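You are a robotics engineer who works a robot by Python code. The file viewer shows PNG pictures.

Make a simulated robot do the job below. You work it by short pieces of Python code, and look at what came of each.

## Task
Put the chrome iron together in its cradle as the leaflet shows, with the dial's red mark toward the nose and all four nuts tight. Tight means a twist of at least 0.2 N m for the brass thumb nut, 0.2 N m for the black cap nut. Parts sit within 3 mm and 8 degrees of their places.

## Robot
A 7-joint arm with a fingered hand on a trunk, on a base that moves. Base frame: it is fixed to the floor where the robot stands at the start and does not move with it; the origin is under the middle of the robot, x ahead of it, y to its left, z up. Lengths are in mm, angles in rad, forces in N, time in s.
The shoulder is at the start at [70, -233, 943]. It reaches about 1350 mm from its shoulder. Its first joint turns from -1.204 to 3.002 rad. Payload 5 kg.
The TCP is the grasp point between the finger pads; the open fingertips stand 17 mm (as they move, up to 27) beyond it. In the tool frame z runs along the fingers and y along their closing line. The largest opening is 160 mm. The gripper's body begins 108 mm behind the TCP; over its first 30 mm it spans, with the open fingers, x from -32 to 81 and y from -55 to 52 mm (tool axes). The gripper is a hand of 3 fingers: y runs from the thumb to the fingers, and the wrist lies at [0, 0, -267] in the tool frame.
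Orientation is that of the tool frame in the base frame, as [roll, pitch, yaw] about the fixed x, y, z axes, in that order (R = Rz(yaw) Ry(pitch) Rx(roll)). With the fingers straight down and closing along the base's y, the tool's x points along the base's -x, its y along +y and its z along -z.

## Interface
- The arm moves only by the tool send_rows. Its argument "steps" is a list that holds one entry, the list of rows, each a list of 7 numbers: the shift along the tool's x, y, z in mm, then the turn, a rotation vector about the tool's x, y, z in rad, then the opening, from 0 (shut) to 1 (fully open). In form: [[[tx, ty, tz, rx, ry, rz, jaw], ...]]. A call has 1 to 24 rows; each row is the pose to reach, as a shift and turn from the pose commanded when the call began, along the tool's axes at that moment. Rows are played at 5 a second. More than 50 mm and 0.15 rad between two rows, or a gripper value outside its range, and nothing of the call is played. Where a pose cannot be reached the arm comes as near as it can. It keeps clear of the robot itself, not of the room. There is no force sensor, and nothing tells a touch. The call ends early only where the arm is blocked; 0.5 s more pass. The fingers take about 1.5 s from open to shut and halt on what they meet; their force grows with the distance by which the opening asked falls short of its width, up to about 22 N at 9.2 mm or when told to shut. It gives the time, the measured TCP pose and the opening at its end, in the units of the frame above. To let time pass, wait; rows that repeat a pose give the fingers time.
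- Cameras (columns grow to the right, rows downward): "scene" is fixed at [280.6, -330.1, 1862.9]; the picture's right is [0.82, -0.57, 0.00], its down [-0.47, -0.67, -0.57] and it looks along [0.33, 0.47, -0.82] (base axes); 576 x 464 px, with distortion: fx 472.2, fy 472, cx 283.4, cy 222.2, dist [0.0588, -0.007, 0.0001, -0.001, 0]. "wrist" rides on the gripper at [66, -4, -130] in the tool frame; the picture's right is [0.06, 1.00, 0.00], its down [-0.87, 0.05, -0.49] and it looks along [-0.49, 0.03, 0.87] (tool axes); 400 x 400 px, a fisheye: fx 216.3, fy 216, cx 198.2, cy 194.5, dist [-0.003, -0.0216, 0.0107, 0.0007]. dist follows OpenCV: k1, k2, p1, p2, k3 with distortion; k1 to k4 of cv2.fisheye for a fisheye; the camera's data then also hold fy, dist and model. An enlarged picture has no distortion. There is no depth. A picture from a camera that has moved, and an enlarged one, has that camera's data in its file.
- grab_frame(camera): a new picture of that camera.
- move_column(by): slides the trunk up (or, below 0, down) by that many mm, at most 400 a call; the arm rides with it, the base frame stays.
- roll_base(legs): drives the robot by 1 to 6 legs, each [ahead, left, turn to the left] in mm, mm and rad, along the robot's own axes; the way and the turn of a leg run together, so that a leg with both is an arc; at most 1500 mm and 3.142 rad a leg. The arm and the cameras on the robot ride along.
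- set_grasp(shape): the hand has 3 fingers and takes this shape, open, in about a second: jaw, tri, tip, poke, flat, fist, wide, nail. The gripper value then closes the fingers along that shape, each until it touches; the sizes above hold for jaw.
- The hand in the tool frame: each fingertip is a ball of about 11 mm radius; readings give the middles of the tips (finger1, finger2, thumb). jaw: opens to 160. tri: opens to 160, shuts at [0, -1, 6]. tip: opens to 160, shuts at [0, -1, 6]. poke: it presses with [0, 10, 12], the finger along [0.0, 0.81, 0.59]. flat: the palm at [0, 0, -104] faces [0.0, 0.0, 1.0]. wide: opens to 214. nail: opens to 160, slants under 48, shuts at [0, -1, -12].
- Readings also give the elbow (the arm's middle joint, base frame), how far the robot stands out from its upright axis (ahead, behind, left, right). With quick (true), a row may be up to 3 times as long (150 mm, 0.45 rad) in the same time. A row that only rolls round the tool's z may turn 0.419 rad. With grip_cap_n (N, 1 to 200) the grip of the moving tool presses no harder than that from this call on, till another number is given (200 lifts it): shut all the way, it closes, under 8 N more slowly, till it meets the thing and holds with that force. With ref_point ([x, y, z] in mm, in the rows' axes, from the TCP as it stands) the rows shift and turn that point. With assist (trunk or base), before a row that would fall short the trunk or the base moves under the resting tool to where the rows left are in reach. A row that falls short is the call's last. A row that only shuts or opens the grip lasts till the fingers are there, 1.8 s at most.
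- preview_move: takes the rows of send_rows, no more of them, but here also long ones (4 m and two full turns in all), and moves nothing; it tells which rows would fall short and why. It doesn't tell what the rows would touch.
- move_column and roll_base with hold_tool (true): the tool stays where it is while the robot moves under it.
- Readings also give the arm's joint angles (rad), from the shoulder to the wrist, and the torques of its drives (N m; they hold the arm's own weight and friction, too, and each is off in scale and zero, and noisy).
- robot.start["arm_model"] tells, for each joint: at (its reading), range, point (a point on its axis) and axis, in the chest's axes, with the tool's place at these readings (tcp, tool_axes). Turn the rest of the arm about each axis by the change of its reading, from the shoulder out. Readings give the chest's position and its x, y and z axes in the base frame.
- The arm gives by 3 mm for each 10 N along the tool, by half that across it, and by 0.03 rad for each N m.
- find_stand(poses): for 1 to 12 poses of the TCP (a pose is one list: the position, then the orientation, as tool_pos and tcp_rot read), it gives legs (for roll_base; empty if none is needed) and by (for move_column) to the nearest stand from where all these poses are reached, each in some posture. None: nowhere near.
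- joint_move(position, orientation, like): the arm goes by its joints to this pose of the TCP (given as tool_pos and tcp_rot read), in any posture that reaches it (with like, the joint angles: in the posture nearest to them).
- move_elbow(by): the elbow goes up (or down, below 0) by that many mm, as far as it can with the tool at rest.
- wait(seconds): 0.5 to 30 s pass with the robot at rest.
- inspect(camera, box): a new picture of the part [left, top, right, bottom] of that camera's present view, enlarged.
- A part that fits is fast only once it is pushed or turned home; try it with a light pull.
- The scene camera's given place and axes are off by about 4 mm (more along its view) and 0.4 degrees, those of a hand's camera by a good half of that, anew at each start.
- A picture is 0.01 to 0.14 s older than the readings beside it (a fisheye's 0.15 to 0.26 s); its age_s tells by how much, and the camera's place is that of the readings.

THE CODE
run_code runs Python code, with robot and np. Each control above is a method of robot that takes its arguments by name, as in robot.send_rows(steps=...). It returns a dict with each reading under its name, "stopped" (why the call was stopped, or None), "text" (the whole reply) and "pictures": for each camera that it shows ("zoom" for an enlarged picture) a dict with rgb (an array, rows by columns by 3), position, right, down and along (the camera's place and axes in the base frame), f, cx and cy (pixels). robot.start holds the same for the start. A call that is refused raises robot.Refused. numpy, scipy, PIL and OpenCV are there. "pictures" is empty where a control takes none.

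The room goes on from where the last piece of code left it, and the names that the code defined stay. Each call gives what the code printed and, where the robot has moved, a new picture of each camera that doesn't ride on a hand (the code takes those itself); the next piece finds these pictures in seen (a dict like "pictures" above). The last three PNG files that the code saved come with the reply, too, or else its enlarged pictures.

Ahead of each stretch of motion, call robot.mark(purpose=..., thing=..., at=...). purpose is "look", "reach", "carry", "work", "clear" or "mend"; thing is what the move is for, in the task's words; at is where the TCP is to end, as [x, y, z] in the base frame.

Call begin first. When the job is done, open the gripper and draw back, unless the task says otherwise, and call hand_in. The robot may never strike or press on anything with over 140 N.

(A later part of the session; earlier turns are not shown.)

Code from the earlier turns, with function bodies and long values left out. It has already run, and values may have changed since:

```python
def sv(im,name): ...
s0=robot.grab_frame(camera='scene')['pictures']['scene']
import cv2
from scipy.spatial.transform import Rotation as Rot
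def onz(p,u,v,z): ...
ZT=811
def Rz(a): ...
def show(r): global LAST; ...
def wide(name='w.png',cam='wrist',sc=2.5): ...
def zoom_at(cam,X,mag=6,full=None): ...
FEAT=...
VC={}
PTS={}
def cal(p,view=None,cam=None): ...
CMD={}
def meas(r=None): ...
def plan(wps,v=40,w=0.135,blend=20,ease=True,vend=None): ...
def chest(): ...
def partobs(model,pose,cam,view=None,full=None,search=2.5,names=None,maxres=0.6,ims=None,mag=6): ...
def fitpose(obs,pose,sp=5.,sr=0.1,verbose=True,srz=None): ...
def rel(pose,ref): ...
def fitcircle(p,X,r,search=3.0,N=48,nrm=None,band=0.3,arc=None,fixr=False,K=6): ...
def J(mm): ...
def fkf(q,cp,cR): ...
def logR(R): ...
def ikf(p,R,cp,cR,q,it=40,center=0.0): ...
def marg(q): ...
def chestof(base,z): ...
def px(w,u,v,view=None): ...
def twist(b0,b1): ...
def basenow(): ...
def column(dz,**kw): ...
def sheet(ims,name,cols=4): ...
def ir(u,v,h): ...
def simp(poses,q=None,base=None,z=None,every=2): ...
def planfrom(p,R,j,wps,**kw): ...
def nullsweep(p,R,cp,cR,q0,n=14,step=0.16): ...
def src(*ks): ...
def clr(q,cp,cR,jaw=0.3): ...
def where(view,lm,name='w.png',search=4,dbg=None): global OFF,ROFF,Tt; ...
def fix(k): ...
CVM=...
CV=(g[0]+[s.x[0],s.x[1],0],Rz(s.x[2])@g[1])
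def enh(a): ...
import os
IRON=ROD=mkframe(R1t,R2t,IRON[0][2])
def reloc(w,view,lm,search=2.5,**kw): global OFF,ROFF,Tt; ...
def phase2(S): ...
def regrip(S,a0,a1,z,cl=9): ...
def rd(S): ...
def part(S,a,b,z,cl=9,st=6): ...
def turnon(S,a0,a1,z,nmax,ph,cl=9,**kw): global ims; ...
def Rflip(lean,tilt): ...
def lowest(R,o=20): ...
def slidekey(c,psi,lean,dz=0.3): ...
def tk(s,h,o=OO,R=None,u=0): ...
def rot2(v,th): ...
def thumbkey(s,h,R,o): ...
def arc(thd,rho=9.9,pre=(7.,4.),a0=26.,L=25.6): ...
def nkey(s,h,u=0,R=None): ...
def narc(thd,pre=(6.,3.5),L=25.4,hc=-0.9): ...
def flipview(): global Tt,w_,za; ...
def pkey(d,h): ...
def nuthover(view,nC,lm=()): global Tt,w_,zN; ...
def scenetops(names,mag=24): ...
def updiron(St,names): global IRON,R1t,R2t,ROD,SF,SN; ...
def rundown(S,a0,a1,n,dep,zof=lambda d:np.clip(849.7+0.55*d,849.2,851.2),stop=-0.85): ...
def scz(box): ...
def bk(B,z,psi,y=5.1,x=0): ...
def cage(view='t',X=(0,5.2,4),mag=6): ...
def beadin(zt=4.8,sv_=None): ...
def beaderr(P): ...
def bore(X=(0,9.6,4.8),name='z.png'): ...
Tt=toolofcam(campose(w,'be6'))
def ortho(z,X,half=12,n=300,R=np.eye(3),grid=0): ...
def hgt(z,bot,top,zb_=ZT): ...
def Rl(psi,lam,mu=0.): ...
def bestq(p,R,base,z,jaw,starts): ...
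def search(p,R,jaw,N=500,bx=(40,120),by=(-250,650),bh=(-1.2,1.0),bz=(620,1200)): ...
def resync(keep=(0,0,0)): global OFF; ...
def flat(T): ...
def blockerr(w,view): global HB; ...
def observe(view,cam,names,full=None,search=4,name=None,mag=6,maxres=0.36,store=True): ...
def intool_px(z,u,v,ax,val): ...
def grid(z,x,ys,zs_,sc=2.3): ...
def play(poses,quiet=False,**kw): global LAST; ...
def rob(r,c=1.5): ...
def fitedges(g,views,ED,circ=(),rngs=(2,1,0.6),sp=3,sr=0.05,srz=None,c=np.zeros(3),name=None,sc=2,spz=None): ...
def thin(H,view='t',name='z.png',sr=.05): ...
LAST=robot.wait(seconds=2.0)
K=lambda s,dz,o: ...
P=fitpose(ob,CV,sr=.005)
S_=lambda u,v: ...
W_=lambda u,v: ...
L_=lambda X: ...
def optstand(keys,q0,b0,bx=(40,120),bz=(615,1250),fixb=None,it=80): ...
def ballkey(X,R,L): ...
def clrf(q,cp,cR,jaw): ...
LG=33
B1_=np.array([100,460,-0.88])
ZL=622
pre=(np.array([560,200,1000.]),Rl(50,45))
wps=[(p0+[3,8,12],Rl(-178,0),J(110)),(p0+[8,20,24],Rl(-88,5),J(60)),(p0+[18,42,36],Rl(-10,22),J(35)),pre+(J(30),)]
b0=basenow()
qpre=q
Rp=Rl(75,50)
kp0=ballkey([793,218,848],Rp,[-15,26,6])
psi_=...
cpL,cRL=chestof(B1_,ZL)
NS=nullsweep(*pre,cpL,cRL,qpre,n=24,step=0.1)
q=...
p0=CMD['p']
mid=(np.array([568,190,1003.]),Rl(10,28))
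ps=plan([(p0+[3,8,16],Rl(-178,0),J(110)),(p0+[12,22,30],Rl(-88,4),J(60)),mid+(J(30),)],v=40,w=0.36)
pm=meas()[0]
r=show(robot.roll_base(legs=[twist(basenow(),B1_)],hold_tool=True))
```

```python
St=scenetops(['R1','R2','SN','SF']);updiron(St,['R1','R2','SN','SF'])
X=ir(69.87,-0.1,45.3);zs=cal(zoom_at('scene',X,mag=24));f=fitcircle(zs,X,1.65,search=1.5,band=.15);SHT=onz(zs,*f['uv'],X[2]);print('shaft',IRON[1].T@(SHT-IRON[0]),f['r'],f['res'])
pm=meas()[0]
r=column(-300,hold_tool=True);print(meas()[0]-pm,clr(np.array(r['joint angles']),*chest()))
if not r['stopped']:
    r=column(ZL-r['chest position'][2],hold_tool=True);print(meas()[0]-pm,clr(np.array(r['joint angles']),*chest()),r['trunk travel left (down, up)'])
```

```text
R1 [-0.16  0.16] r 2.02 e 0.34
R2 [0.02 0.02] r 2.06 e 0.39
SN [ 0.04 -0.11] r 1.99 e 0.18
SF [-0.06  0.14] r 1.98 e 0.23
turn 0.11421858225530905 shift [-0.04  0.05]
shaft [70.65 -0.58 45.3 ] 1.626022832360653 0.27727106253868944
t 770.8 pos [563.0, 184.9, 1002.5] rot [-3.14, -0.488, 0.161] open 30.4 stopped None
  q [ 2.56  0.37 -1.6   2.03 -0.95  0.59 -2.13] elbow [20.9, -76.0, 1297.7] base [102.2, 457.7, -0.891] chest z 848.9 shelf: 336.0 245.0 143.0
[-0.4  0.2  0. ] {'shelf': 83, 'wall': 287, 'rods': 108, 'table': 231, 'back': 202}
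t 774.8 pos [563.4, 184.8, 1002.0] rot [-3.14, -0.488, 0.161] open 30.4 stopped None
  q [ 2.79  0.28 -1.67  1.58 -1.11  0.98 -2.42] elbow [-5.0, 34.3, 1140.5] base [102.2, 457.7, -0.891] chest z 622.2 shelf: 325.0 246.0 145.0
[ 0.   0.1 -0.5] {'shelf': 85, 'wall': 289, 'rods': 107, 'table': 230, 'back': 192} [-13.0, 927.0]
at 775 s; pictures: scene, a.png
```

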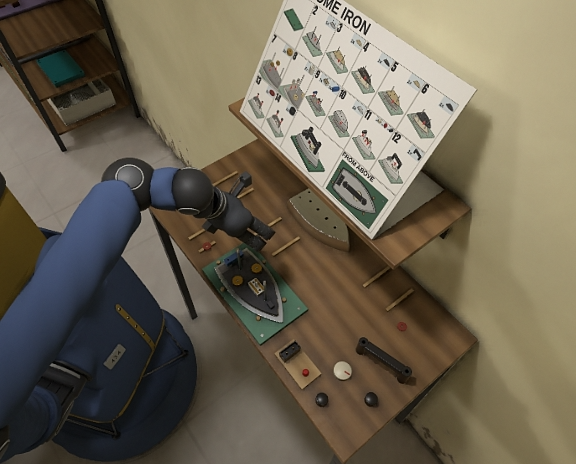

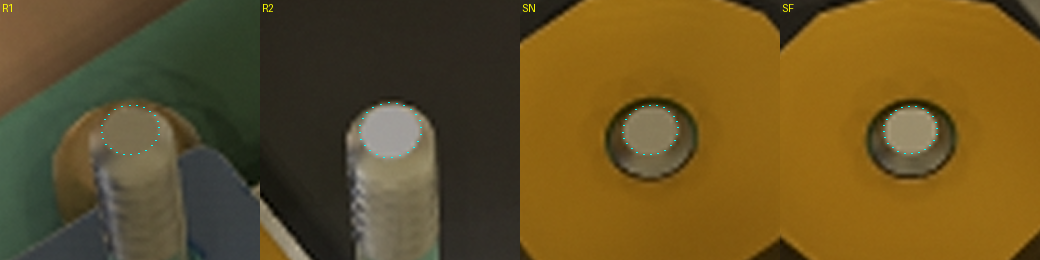

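```python
cp_,cR_=chest();qa=np.array(LAST['joint angles'])
pre=(np.array([585,203,985.]),Rl(50,48))
qb,e=ikf(*pre,cp_,cR_,np.array([2.77,0.42,-2.03,1.72,0.12,1.03,-2.28]));print(qb,e)
for s in np.linspace(0,1,6): q=qa+(qb-qa)*s;print(fkf(q,cp_,cR_)[0].round(),clr(q,cp_,cR_,.2))
rpy=lambda R:[float(v) for v in Rot.from_matrix(R).as_euler('xyz')]
r=show(robot.joint_move(position=[float(v) for v in pre[0]],orientation=rpy(pre[1]),like=[float(v) for v in qb]))
CMD['p'],CMD['R']=pre[0].copy(),pre[1].copy();print(meas()[0]-pre[0],np.degrees(logR(meas()[1]@pre[1].T)),clr(np.array(r['joint angles']),*chest()))
```

```text
[ 2.76  0.41 -2.03  1.72  0.13  0.99 -2.29] 2.6107881907296942e-05
[ 561.  186. 1004.] {'shelf': 85, 'wall': 289, 'rods': 108, 'table': 230, 'back': 192}
[585. 186. 999.] {'shelf': 70, 'wall': 266, 'rods': 104, 'table': 223, 'back': 189}
[600. 189. 995.] {'shelf': 63, 'wall': 246, 'rods': 104, 'table': 215, 'back': 186}
[605. 194. 991.] {'shelf': 65, 'wall': 234, 'rods': 96, 'table': 208, 'back': 183}
[600. 199. 988.] {'shelf': 76, 'wall': 233, 'rods': 88, 'table': 201, 'back': 180}
[585. 203. 985.] {'shelf': 88, 'wall': 242, 'rods': 82, 'table': 196, 'back': 177}
t 777.8 pos [586.3, 203.5, 984.5] rot [-3.137, -0.839, 0.867] open 30.4 stopped None
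  q [ 2.75  0.41 -2.01  1.73  0.1   0.99 -2.3 ] elbow [-50.2, -30.9, 1103.8] base [102.2, 457.7, -0.891] chest z 622.0 shelf: 304.0 214.0 145.0
[ 1.3  0.5 -0.5] [ 0.17  0.09 -0.13] {'shelf': 87, 'wall': 240, 'rods': 84, 'table': 196, 'back': 177}
at 778 s; pictures: scene
```

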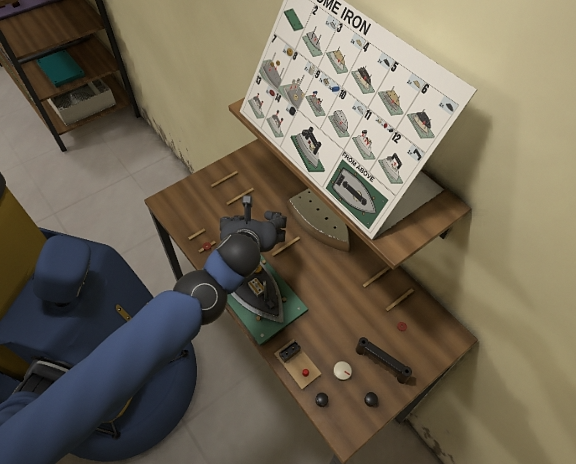

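```python
OFF=np.array([1.0,0.5,-1.7]);ROFF=np.eye(3)
Rp=Rl(75,52);Lb=[-15,25.8,6];kp0=ballkey([793,217,848],Rp,Lb)
ps=plan([(np.r_[620,207,955],Rl(50,51),None),(np.r_[675,215,892],Rl(58,53),None),(kp0+[-30,-3,18],Rl(70,52),None),(kp0+[0,0,12]-OFF,Rp,None,25)],v=38)
simp(ps,every=1)
play(ps[:4]);c=clr(np.array(LAST['joint angles']),*chest());simp(ps[4:],every=0)
```

```text
0 [598. 205. 974.] [ 2.73  0.4  -2.01  1.73  0.11  0.95 -2.31] {'shelf': 84, 'wall': 230, 'rods': 68, 'table': 183, 'back': 181, 'm': 23} [ -41.  -39. 1101.]
1 [623. 208. 951.] [ 2.69  0.38 -2.02  1.74  0.13  0.89 -2.34] {'shelf': 69, 'wall': 204, 'rods': 48, 'table': 158, 'back': 187, 'm': 27} [ -18.  -49. 1095.]
2 [646. 211. 925.] [ 2.64  0.35 -2.02  1.73  0.16  0.88 -2.38] {'shelf': 66, 'wall': 179, 'rods': 38, 'table': 132, 'back': 197, 'm': 32} [  13.  -59. 1085.]
3 [669. 214. 900.] [ 2.58  0.31 -2.03  1.71  0.2   0.88 -2.43] {'shelf': 76, 'wall': 152, 'rods': 48, 'table': 106, 'back': 207, 'm': 38} [  46.  -69. 1074.]
4 [699. 219. 888.] [ 2.52  0.25 -2.01  1.62  0.24  0.95 -2.47] {'shelf': 54, 'wall': 116, 'rods': 77, 'table': 94, 'back': 221, 'm': 44} [  94.  -72. 1061.]
5 [732. 224. 883.] [ 2.45  0.17 -1.99  1.49  0.29  1.05 -2.51] {'shelf': 31, 'wall': 77, 'rods': 97, 'table': 90, 'back': 237, 'm': 43} [ 148.  -71. 1042.]
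6 [757. 227. 879.] [ 2.4   0.11 -1.97  1.39  0.32  1.14 -2.53] {'shelf': 33, 'wall': 47, 'rods': 96, 'table': 86, 'back': 250, 'm': 37} [ 189.  -68. 1024.]
7 [768. 228. 877.] [ 2.37  0.09 -1.96  1.34  0.33  1.18 -2.54] {'shelf': 34, 'wall': 34, 'rods': 95, 'table': 84, 'back': 256, 'm': 34} [ 207.  -67. 1014.]
worst {'shelf': 31, 'wall': 34, 'rods': 38, 'table': 84, 'back': 181, 'm': 23}
t 779.6 pos [668.0, 213.5, 898.4] rot [3.138, -0.92, 1.0] open 30.4 stopped None
  q [ 2.58  0.32 -2.02  1.72  0.18  0.87 -2.44] elbow [44.5, -66.2, 1076.5] base [102.2, 457.7, -0.891] chest z 622.0 shelf: 218.0 135.0 133.0
  err [-0.76 -0.6  -1.36] [-0.1  -0.1   0.01] {'shelf': 79, 'wall': 152, 'rods': 41, 'table': 105, 'back': 206}
worst {'shelf': 31, 'wall': 34, 'rods': 77, 'table': 84, 'back': 221, 'm': 34}
at 780 s; pictures: scene
```

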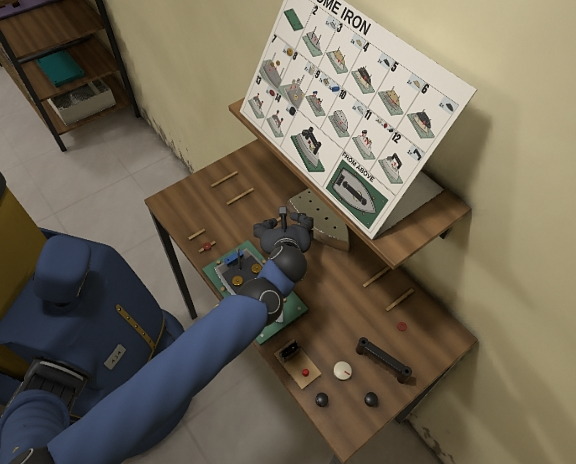

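```python
play(ps[4:]+[ps[-1]]*2)
w=where('cv1',['cv1','cv2','cv3','cv4','cv5','cv6'],search=4);print('ball',Tt[0]+Tt[1]@Lb,LAST['fingertips'])
```

```text
t 781.0 pos [767.6, 227.5, 877.6] rot [-3.141, -0.91, 1.308] open 30.4 stopped None
  q [ 2.37  0.09 -1.95  1.35  0.3   1.18 -2.55] elbow [205.6, -65.5, 1018.1] base [102.1, 457.7, -0.891] chest z 622.2 shelf: 104.0 78.0 78.0
  err [-0.65 -0.03  0.39] [ 0.14 -0.02 -0.03] {'shelf': 32, 'wall': 31, 'rods': 95, 'table': 87, 'back': 256}
loc cv1 ['cv1', 'cv2', 'cv3', 'cv5'] res [0.9 1.2 0.1 0.2] world corr [-0.18  0.56  0.19] [-0.18 -0.23  0.24] sd [0.75 0.8  0.38]
true-cmd [-0.59 -0.17  0.71] [-0.09 -0.04  0.31]
ball [791.48 216.44 862.45] [[15.0, 26.1, 5.5], [-15.2, 26.5, 5.6], [0.0, -26.2, 4.9]]
at 781 s; pictures: scene, w.png, dbg.png
```

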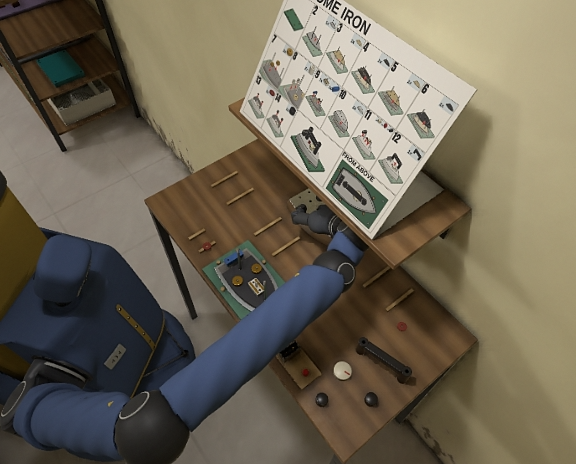

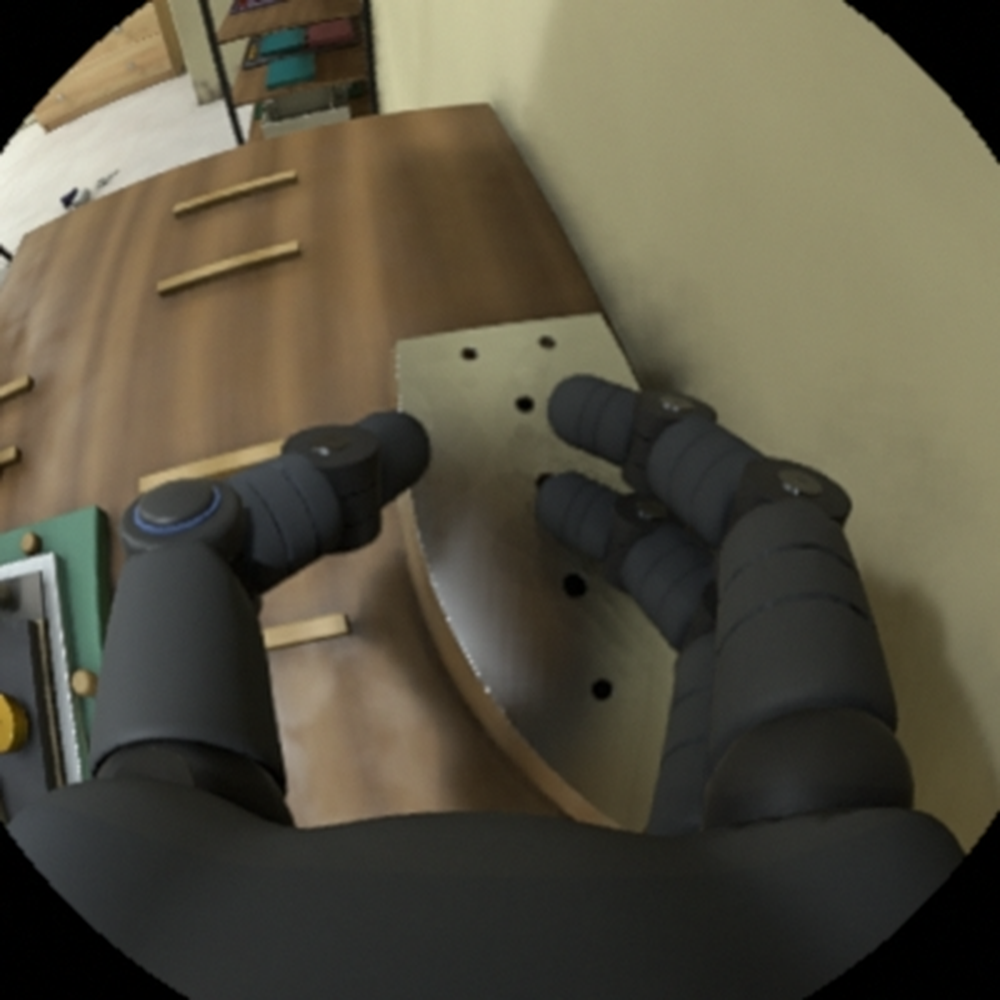

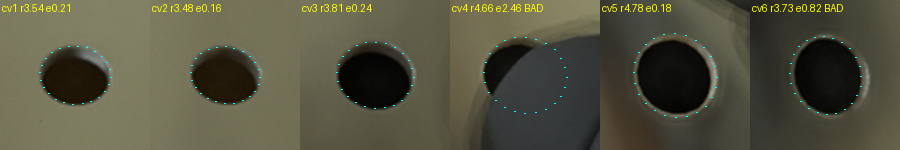

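```python
print('wall',[onz(*px(w,*a,'cv1'),ZT).round(1) for a in ((490,104),(545,195),(580,268),(598,305))])
p0=CMD['p']+[1.5,0,0];R_=CMD['R'];j_=CMD['jaw']
play([(p0-[0,0,d],R_,j_) for d in (5,10,14,16.8,16.8)],quiet=True);print(meas()[0],LAST['fingertips'],LAST['joint torques'])
p1=p0-[0,0,16.8]
robot.mark(purpose="work",thing="chrome cover",at=[float(v) for v in p1-[23,0,0]])
play([(p1-[d,0,0],R_,j_) for d in (2,6,11,16,20,23,23,23)],quiet=True);print(meas()[0],LAST['fingertips'],LAST['joint torques'])
w=wide('w.png');VC['cv2']=VC['cv1'].copy()
g=(CV[0]-[21,0,0],CV[1]);ims=[];ob=partobs(CVM,g,'wrist','cv2',w,search=5,ims=ims)+partobs(CVM,g,'scene',None,None,search=5,ims=ims,mag=20);sheet(ims,'a.png',6)
P=fitpose(ob,g,sr=.005,sp=8);print(P[0],rel(P,CV))
```

```text
wall [array([846.1, 577. , 799.6]), array([853.3, 441.3, 799.6]), array([854.1, 371.5, 799.6]), array([855.2, 342.9, 799.6])]
[770.6 227.5 866.1] [[15.0, 26.1, 5.5], [-14.4, 25.3, 6.5], [0.0, -26.2, 4.9]] [41.85, 6.43, 10.94, -9.78, 0.55, 0.54, 0.05]
[749.2 227.  864.3] [[15.0, 26.1, 5.5], [-14.4, 25.3, 6.5], [0.0, -26.2, 4.9]] [39.1, 3.31, 10.22, -7.24, 0.17, 1.86, 0.21]
Traceback (most recent call last):
  File "code458", line 9, in <module>
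    P=fitpose(ob,g,sr=.005,sp=8);print(P[0],rel(P,CV))
  File "code42", line 22, in fitpose
    s=least_squares(f,np.zeros(6),x_scale=[1,1,1,.01,.01,.01]);on,Rn=un(s.x)
  File "code42", line 19, in f
    on,Rn=un(x)
          ~~^^^
  File "code42", line 17, in un
    Rn=Rot.from_rotvec(x[3:]).as_matrix()@R;return o+R@c+x[:3]-Rn@c,Rn
                                                     ~^~
ValueError: matmul: Input operand 1 does not have enough dimensions (has 0, gufunc core with signature (n?,k),(k,m?)->(n?,m?) requires 1)
at 784 s; pictures: scene, w.png, a.png
```

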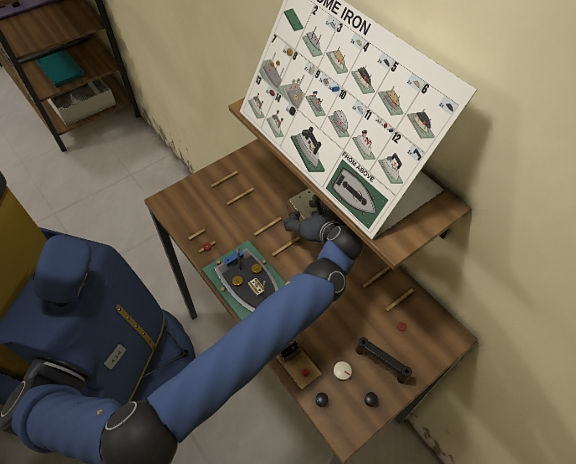

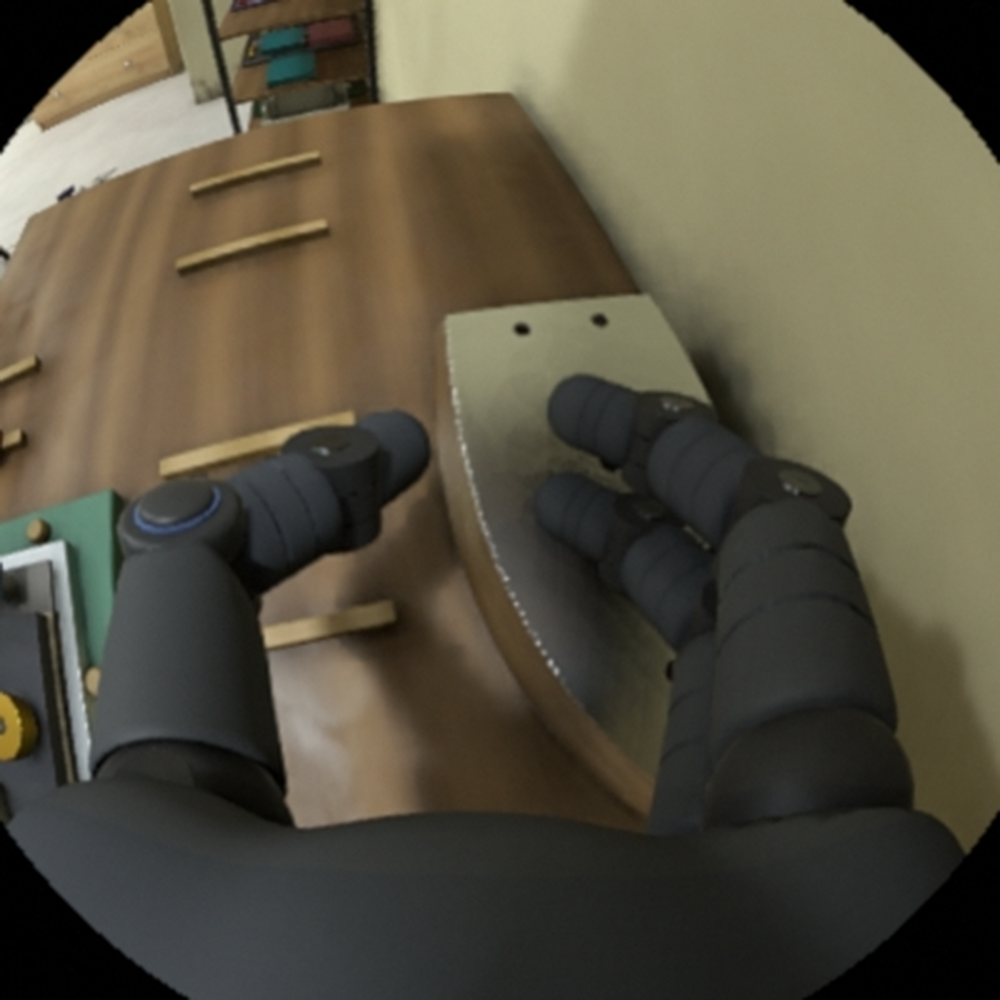

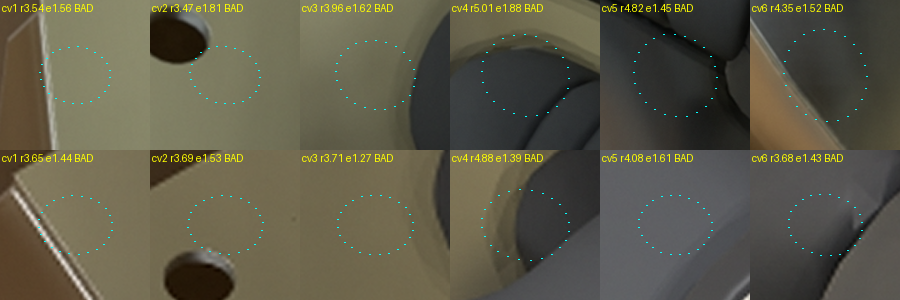

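```python
VC['cv2']=np.zeros(6);reloc(w,'cv2',['cv1','cv2','SF'],search=4);print(OFF,np.degrees(logR(ROFF)),'ball',Tt[0]+Tt[1]@Lb,meas()[0],CMD['p'])
X=Tt[0]+Tt[1]@Lb
z=cal(zoom_at('wrist',X,mag=4,full=cal(w,'cv2')),'cv2');zs=cal(zoom_at('scene',X,mag=9))
sv(cv2.resize(enh(z['rgb']),None,fx=2,fy=2),'z.png');sv(cv2.resize(enh(zs['rgb']),None,fx=2,fy=2),'s.png')
for n in ('cv1','cv2'):
    a=cal(zoom_at('scene',PTS[n],mag=20));f=fitcircle(a,PTS[n],3.6,search=3,band=.2);b=cal(zoom_at('wrist',PTS[n],mag=6,full=cal(w,'cv2')),'cv2');f2=fitcircle(b,PTS[n],3.6,search=3,band=.2);print(n,onz(a,*f['uv'],PTS[n][2])-PTS[n],PTS[n])
```

```text
loc cv2 ['cv1', 'cv2'] res [0.1 0.1] world corr [-1.91 -1.3   1.37] [-0.   -0.03  0.06] sd [0.8 0.8 0.9]
[-0.7  -0.42  6.18] [ 0.01 -1.08 -0.02] ball [770.09 216.07 851.53] [749.2 227.  864.3] [746.75 227.53 860.41]
cv1 [ 0.18  0.01 -0.  ] [776.48 293.38 837.72]
cv2 [-0.23 -0.04  0.  ] [808.67 293.64 837.72]
at 784 s; pictures: dbg.png, z.png, s.png
```

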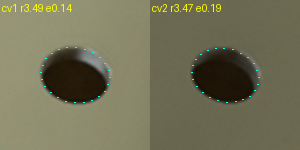

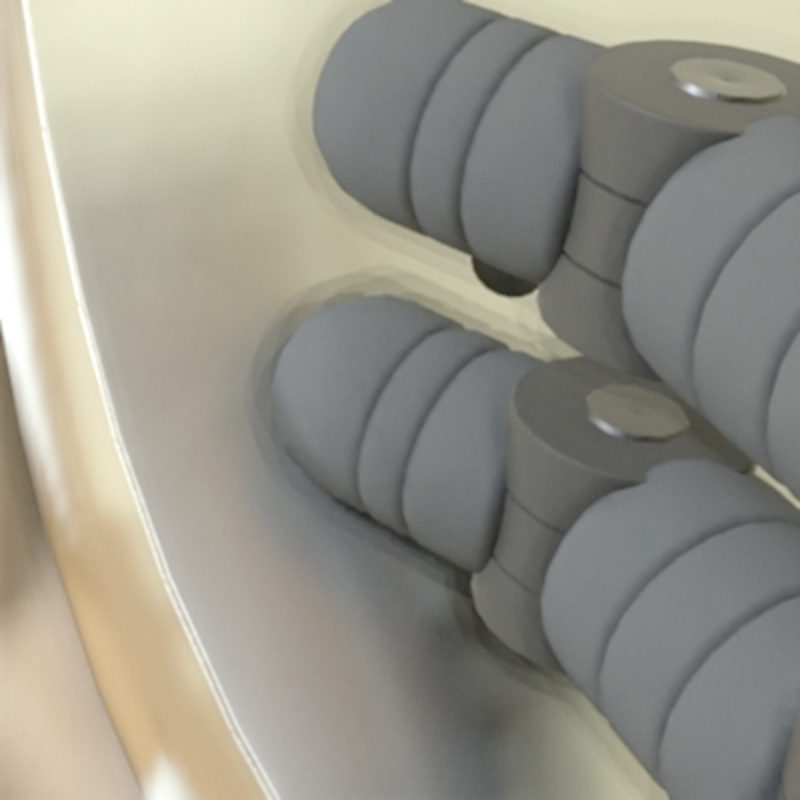

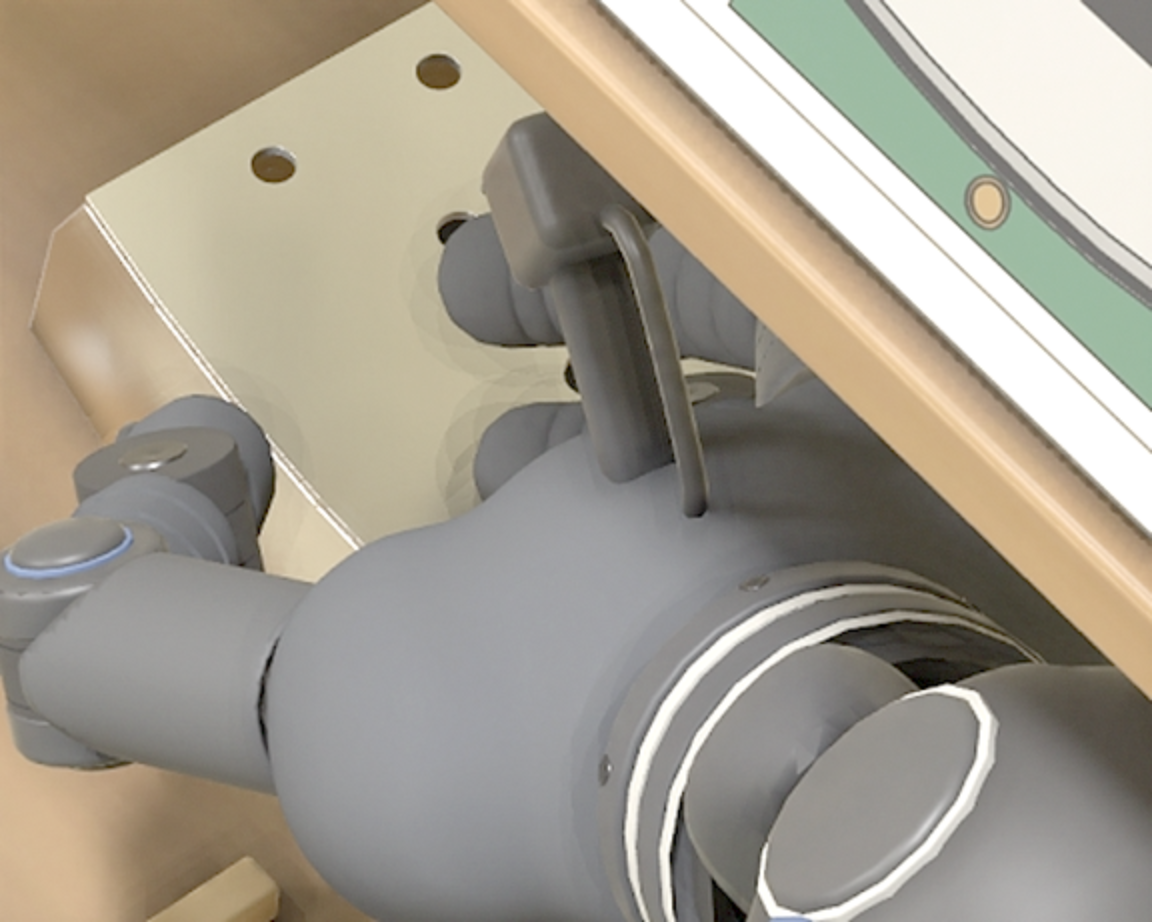

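```python
robot.mark(purpose="mend",thing="chrome cover",at=[770.,208.,862.])
ballnow=np.array([770.5,216.1]);H5=PTS['cv5'];print(H5)
d=np.r_[H5[:2]-ballnow,0]+[2.0,0,0]
p1=CMD['p'].copy();p2=p1+d
play([(p1+[0,0,5],R_,j_),(p1+d*.2+[0,0,10],R_,j_),(p1+d*.75+[0,0,11],R_,j_),(p2+[0,0,9],R_,j_),(p2+[0,0,7],R_,j_),(p2+[0,0,7],R_,j_),(p2+[0,0,7],R_,j_)],quiet=True)
w=where('cv3',['cv1','cv2','cv3','cv6'],search=4);print('ball-hole',Tt[0]+Tt[1]@Lb-H5,meas()[0])
```

```text
[793.07 196.76 837.72]
loc cv3 ['cv1', 'cv2', 'cv3', 'cv6'] res [0.7 0.6 0.1 0.1] world corr [-1.9   1.11 -0.14] [ 0.06 -0.16  0.05] sd [0.68 0.73 0.33]
true-cmd [-1.48  0.83  0.22] [ 0.22 -0.09  0.05]
ball-hole [ 0.56  1.31 14.4 ] [773.  206.8 867.5]
at 785 s; pictures: scene, w.png, dbg.png
```

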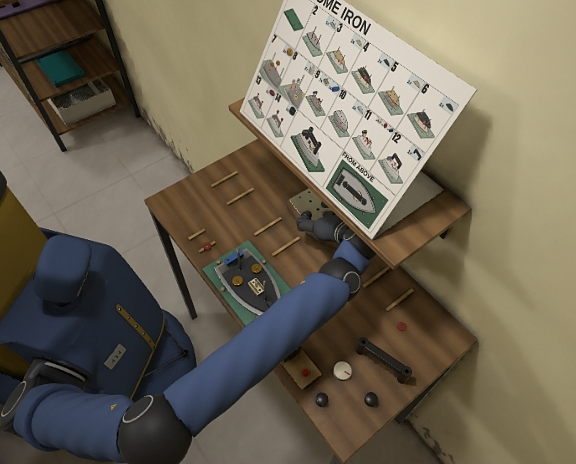

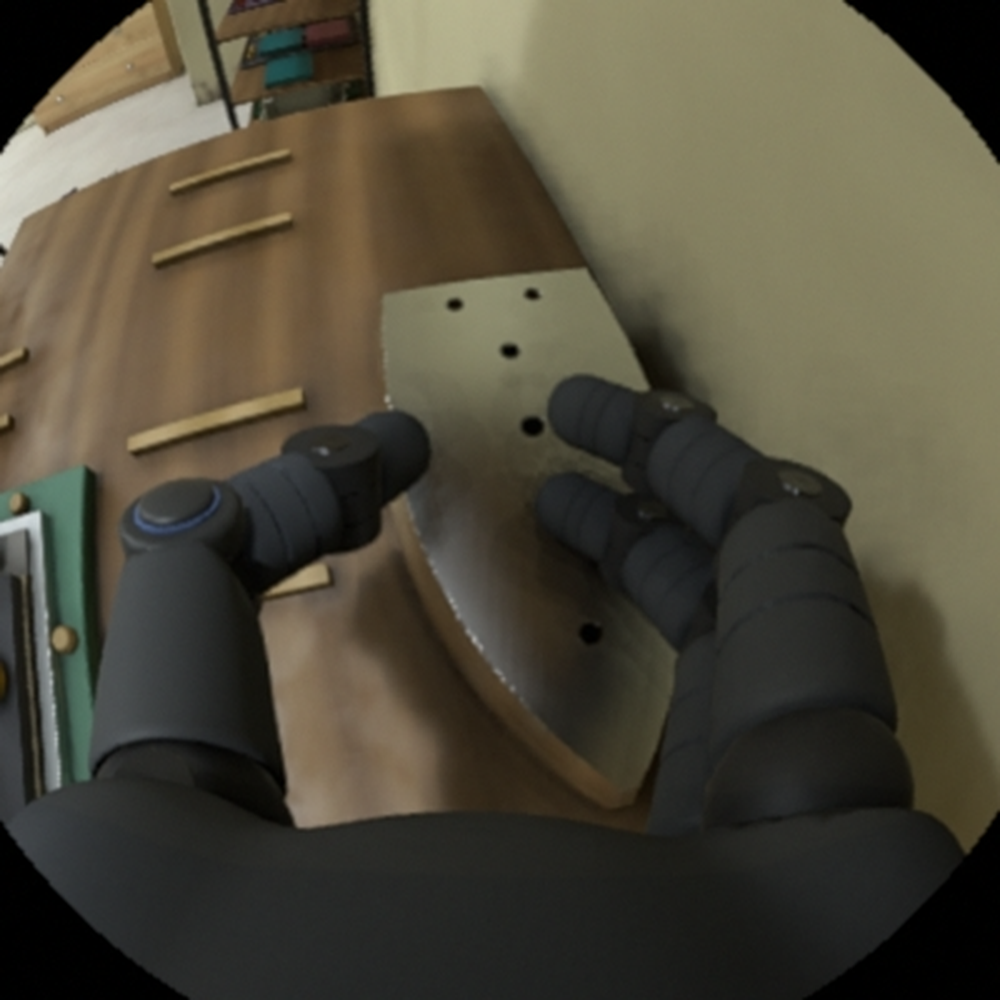

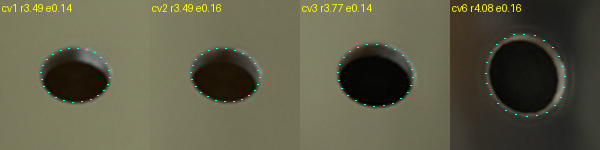

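```python
p0=CMD['p']+[-1.5,-4.6,0];p1=p0-[0,0,7.0]
play([(p0,R_,j_),(p0-[0,0,3.5],R_,j_),(p1,R_,j_),(p1-[2,0,0],R_,j_),(p1-[5,0,0],R_,j_),(p1-[9,0,0],R_,j_),(p1-[13,0,0],R_,j_),(p1-[13,0,0],R_,j_),(p1-[13,0,0],R_,j_)],quiet=True);print(meas()[0]-CMD['p'],meas()[0],LAST['fingertips'])
def covscene(g,names=None,search=6):
    ims=[];ob=partobs(CVM,g,'scene',None,None,search=search,ims=ims,mag=20,names=names);sheet(ims,'a.png',6)
    for n,L,z,uv in ob: print(n,(onz(z,*uv,ZT+38.1)-PTS[n])[:2])
    return ob
ob=covscene((CV[0]-[4,0,0],CV[1]),['cv1','cv2','cv3'])
```

```text
[ 1.38 -2.69  2.79] [758.2 200.9 863.2] [[15.0, 26.1, 5.5], [-14.7, 26.1, 7.4], [0.0, -26.2, 4.9]]
cv1 [-5.53 -0.31]
cv2 [-5.86 -0.67]
cv3 [-5.96 -0.5 ]
at 788 s; pictures: scene, a.png
```

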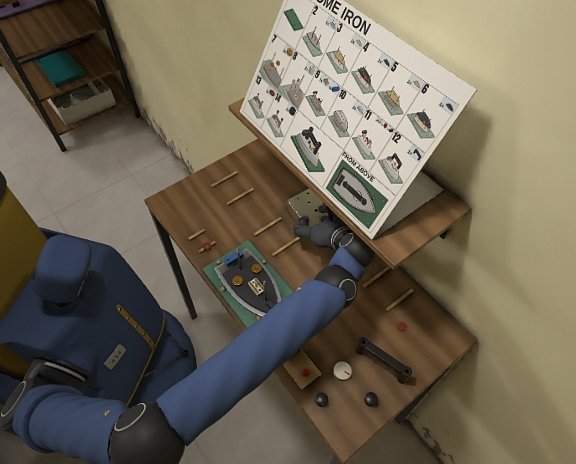

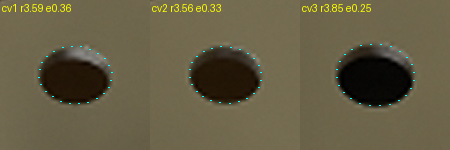

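```python
robot.mark(purpose="work",thing="chrome cover",at=[float(v) for v in p1-[29,0,0]])
play([(p1-[d,0,0],R_,j_) for d in (15,19,23,27,29,29,29)],quiet=True);print(meas()[0]-CMD['p'],meas()[0])
ob=covscene((CV[0]-[21,1,0],CV[1]),['cv1','cv2','cv3'])
```

```text
[ 0.08 -1.29  2.49] [740.9 202.3 862.9]
cv1 [-25.87   0.56]
cv2 [-26.12   0.65]
cv3 [-25.91   0.64]
at 789 s; pictures: scene, a.png
```

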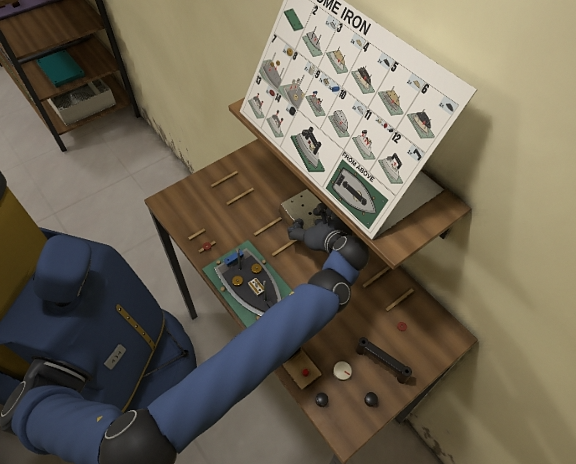

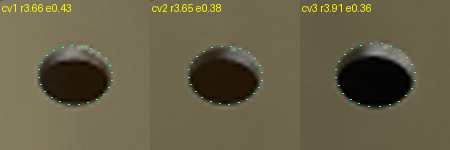

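```python
def setcover(P):
    global CV
    CV=(np.r_[P[0][:2],ZT],Rz(np.arctan2(P[1][1,0],P[1][0,0])))
    for n,(L,r) in CVM.items(): PTS[n]=CV[0]+CV[1]@np.array(L,float);FEAT[n]=(PTS[n].copy(),r)
for n,r_ in (('cv1',3.5),('cv2',3.5),('cv3',3.8),('cv4',4.45),('cv5',4.5),('cv6',3.8)): CVM[n]=(CVM[n][0],r_)
setcover((CV[0]+[-25.95,0.6,0],CV[1]))
OFF=np.array([-1.0,0.5,0.2]);ROFF=np.eye(3)
def gripkey(h,lam=LG,u=38,v=0.):
    R=Rl(np.degrees(np.arctan2(CV[1][1,0],CV[1][0,0]))+180,lam);return fix((CV[0]+CV[1]@[u,v,h]-5.5*R[:,2],R))
k1=gripkey(69,48,40,-2);k2=gripkey(22.3,LG,38,-2);print(k1[0],k2[0])
p0=CMD['p']
ps=plan([(p0+[3,0,6],None,None,6),(p0+[6,2,12],None,J(45),10),k1+(J(123),)],v=20)
rest=planfrom(*ps[-1],[k2+(None,)],v=14)
simp(ps+rest,every=1)
robot.mark(purpose="reach",thing="chrome cover",at=[float(v) for v in k2[0]])
play(ps+[ps[-1]]*2)
w=wide('w.png');os.remove('dbg.png')
ims=[];ob=partobs(CVM,CV,'scene',None,None,search=2.5,ims=ims,mag=20);sheet(ims,'a.png',6);P=fitpose(ob,CV,sr=.001,sp=3);print(rel(P,CV))
```

```text
[765.99 222.56 872.1 ] [765.97 225.66 826.33]
0 [742. 204. 863.] [ 2.38  0.15 -1.99  1.42  0.32  1.17 -2.57] {'shelf': 49, 'wall': 62, 'rods': 104, 'table': 70, 'back': 248, 'm': 40} [ 179.  -83. 1016.]
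1 [745. 204. 868.] [ 2.38  0.14 -1.98  1.4   0.32  1.18 -2.57] {'shelf': 43, 'wall': 57, 'rods': 106, 'table': 75, 'back': 248, 'm': 40} [ 182.  -82. 1016.]
2 [749. 208. 872.] [ 2.37  0.12 -1.97  1.37  0.33  1.21 -2.57] {'shelf': 37, 'wall': 47, 'rods': 106, 'table': 80, 'back': 252, 'm': 38} [ 193.  -79. 1012.]
3 [754. 212. 872.] [ 2.35  0.09 -1.96  1.31  0.35  1.28 -2.59] {'shelf': 34, 'wall': 36, 'rods': 103, 'table': 81, 'back': 258, 'm': 35} [ 213.  -73. 1005.]
4 [759. 216. 872.] [ 2.32  0.06 -1.94  1.26  0.36  1.36 -2.6 ] {'shelf': 30, 'wall': 25, 'rods': 99, 'table': 82, 'back': 264, 'm': 31} [233. -67. 997.]
5 [764. 220. 872.] [ 2.3   0.02 -1.92  1.2   0.38  1.43 -2.62] {'shelf': 27, 'wall': 18, 'rods': 92, 'table': 82, 'back': 271, 'm': 28} [253. -60. 988.]
6 [766. 223. 872.] [ 2.29  0.   -1.91  1.17  0.38  1.47 -2.63] {'shelf': 25, 'wall': 15, 'rods': 89, 'table': 83, 'back': 274, 'm': 26} [264. -55. 983.]
7 [766. 223. 866.] [ 2.31 -0.01 -1.94  1.17  0.39  1.47 -2.64] {'shelf': 24, 'wall': 15, 'rods': 86, 'table': 79, 'back': 273, 'm': 25} [262. -47. 991.]
8 [766. 224. 855.] [ 2.36 -0.03 -1.99  1.18  0.39  1.46 -2.66] {'shelf': 24, 'wall': 14, 'rods': 81, 'table': 70, 'back': 273, 'm': 23} [ 260.  -29. 1007.]
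9 [766. 224. 844.] [ 2.4  -0.05 -2.04  1.19  0.4   1.46 -2.68] {'shelf': 24, 'wall': 14, 'rods': 76, 'table': 62, 'back': 272, 'm': 21} [ 258.   -9. 1022.]
10 [766. 225. 832.] [ 2.44 -0.07 -2.1   1.21  0.41  1.45 -2.7 ] {'shelf': 24, 'wall': 14, 'rods': 73, 'table': 54, 'back': 272, 'm': 18} [ 257.   12. 1036.]
11 [766. 226. 826.] [ 2.46 -0.08 -2.12  1.21  0.41  1.44 -2.71] {'shelf': 23, 'wall': 14, 'rods': 71, 'table': 49, 'back': 272, 'm': 17} [ 257.   24. 1043.]
worst {'shelf': 23, 'wall': 14, 'rods': 71, 'table': 49, 'back': 248, 'm': 17}
t 791.4 pos [766.5, 222.4, 874.0] rot [-3.141, -0.838, 1.575] open 121.8 stopped None
  q [ 2.3   0.01 -1.9   1.17  0.39  1.47 -2.62] elbow [262.6, -52.4, 984.1] base [102.2, 457.7, -0.891] chest z 622.2 shelf: 96.0 68.0 68.0
  err [ 0.51 -0.16  1.9 ] [ 0.01  0.02 -0.03] {'shelf': 21, 'wall': 22, 'rods': 89, 'table': 86, 'back': 274}
fit n 5 res [2.5 2.4 0.4 0.8 0.4] sd [0.33 0.39 0.68] [0.05 0.06 0.04]
(array([-0.01, -0.6 ,  0.44]), array([-0.04,  0.04,  0.19]))
at 791 s; pictures: scene, w.png, a.png
```

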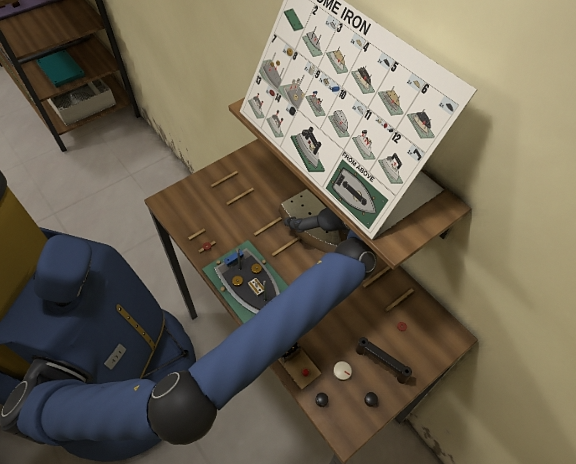

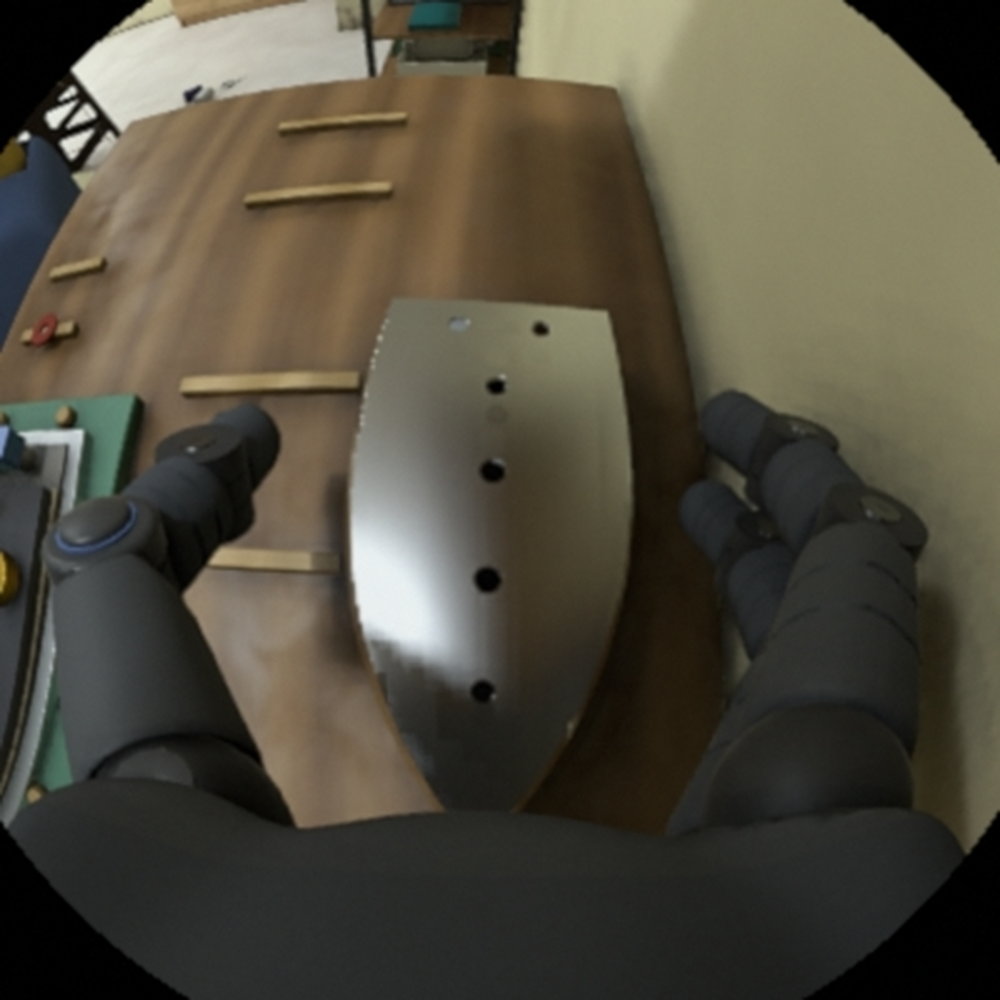

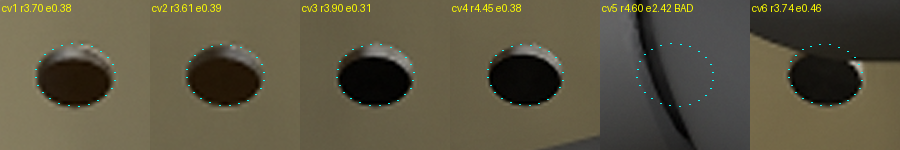

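```python
w=where('cg1',['cv1','cv2','cv3','cv4','cv5','cv6'])
print(Tt)
zs=zoom_at('scene',[767,230,830],mag=4,full=cal(s0));sv(zs['rgb'],'a.png')
```

```text
loc cg1 ['cv1', 'cv2', 'cv3', 'cv4', 'cv5', 'cv6'] res [0.7 1.7 0.1 0.6 0.7 0.5] world corr [-2.66 -0.56 -0.79] [ 0.26 -0.21 -0.23] sd [0.7  0.52 0.2 ]
true-cmd [-2.4   0.49  0.37] [ 0.34 -0.22 -0.16]
(array([763.59, 223.06, 872.47]), array([[-0.  ,  1.  ,  0.  ],
       [ 0.66,  0.  ,  0.75],
       [ 0.75,  0.  , -0.66]]))
at 791 s; pictures: w.png, dbg.png, a.png
```

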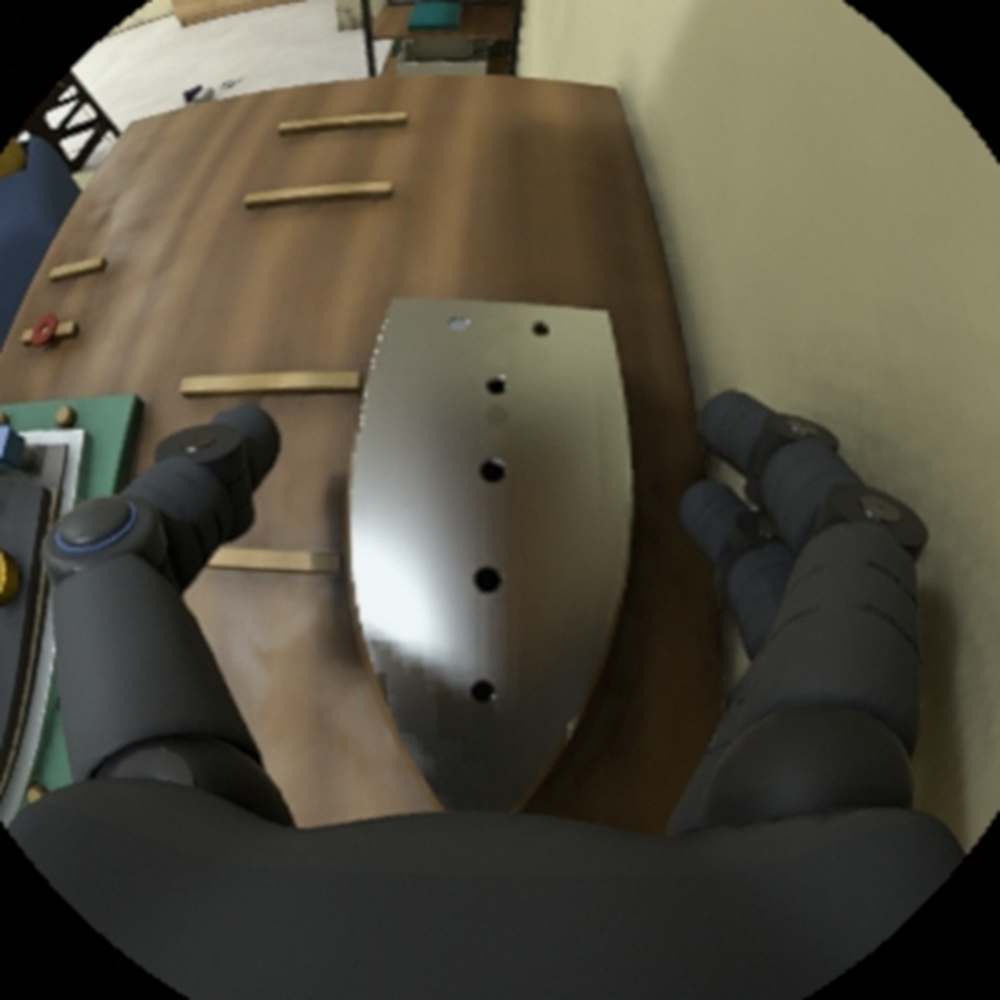

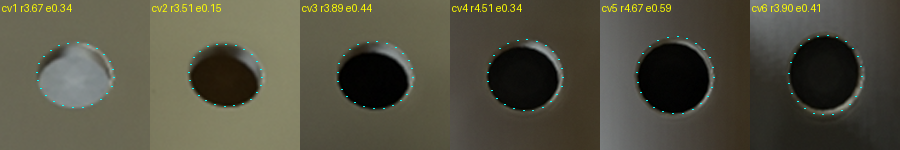

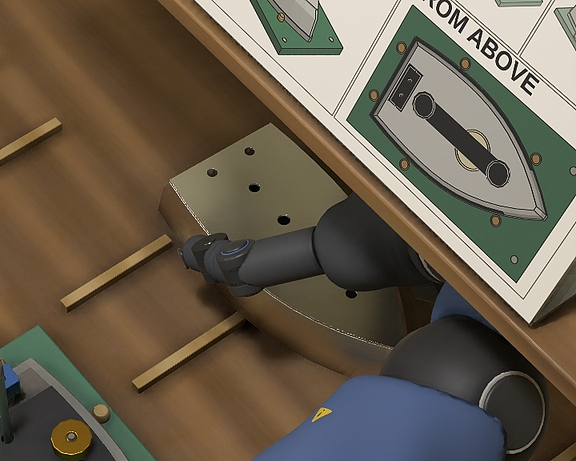

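```python
k2=gripkey(22.3,33,38,-2);print(k2)
ps=plan([(k2[0],k2[1],J(121))],v=18)
q2=simp(ps,every=1)
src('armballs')
```

```text
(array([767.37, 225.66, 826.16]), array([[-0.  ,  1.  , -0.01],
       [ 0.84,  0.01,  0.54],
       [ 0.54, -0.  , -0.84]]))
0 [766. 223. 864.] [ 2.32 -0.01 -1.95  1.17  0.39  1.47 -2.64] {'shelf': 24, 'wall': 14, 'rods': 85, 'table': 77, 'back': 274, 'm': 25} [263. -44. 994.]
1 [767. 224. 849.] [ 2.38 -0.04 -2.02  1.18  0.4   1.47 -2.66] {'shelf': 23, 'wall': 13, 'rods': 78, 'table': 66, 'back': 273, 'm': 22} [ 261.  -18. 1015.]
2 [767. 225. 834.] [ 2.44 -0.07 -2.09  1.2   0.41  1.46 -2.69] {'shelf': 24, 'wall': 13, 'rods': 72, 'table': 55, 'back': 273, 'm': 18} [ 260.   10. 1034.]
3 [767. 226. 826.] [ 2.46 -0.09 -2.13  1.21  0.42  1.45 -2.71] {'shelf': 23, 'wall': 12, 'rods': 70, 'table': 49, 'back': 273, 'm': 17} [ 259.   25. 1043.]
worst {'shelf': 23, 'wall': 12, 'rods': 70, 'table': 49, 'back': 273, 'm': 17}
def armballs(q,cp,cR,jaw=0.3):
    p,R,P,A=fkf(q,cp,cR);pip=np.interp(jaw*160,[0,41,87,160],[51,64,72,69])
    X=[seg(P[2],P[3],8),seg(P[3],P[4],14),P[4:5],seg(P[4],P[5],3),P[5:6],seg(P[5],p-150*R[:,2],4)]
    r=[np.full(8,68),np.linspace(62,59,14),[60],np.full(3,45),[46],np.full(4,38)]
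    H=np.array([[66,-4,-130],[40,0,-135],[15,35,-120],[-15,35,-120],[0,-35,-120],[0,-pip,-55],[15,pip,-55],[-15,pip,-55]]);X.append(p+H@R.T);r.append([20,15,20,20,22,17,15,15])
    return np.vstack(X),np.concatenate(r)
at 791 s; pictures: none, as the robot has not moved
```

```python
robot.mark(purpose='reach',thing='chrome cover',at=[float(x) for x in k2[0]])
ps=plan([(k2[0],k2[1],J(123))],v=14)
play(ps+[ps[-1]])
w=where('cg2',['cv1','cv2','cv3','cv4','cv5'])
print(Tt, (Tt[0]+5.5*Tt[1][:,2]-CV[0])@CV[1])
zs=zoom_at('scene',[767,230,830],mag=5,full=cal(s0));sv(zs['rgb'],'a.png')
```

```text
t 792.9 pos [769.0, 225.8, 826.8] rot [3.138, -0.571, 1.581] open 123.2 stopped None
  q [ 2.47 -0.09 -2.13  1.21  0.43  1.45 -2.7 ] elbow [257.0, 29.5, 1050.2] base [102.1, 457.7, -0.891] chest z 622.2 shelf: 81.0 69.0 69.0
  err [1.63 0.14 0.64] [ 0.05 -0.39  0.02] {'shelf': 20, 'wall': 19, 'rods': 72, 'table': 53, 'back': 272}
loc cg2 ['cv1', 'cv2', 'cv3', 'cv4', 'cv5'] res [0.7 1.6 0.5 0.3 0.2] world corr [-1.5   0.11  0.11] [ 0.06 -0.22 -0.23] sd [0.53 0.39 0.19]
true-cmd [-0.65  0.87 -0.01] [ 0.11 -0.56 -0.06]
(array([766.73, 226.53, 826.15]), array([[-0.01,  1.  ,  0.  ],
       [ 0.84,  0.01,  0.54],
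       [ 0.54,  0.01, -0.84]])) [37.65 -0.22 21.91]
at 793 s; pictures: scene, w.png, dbg.png, a.png
```

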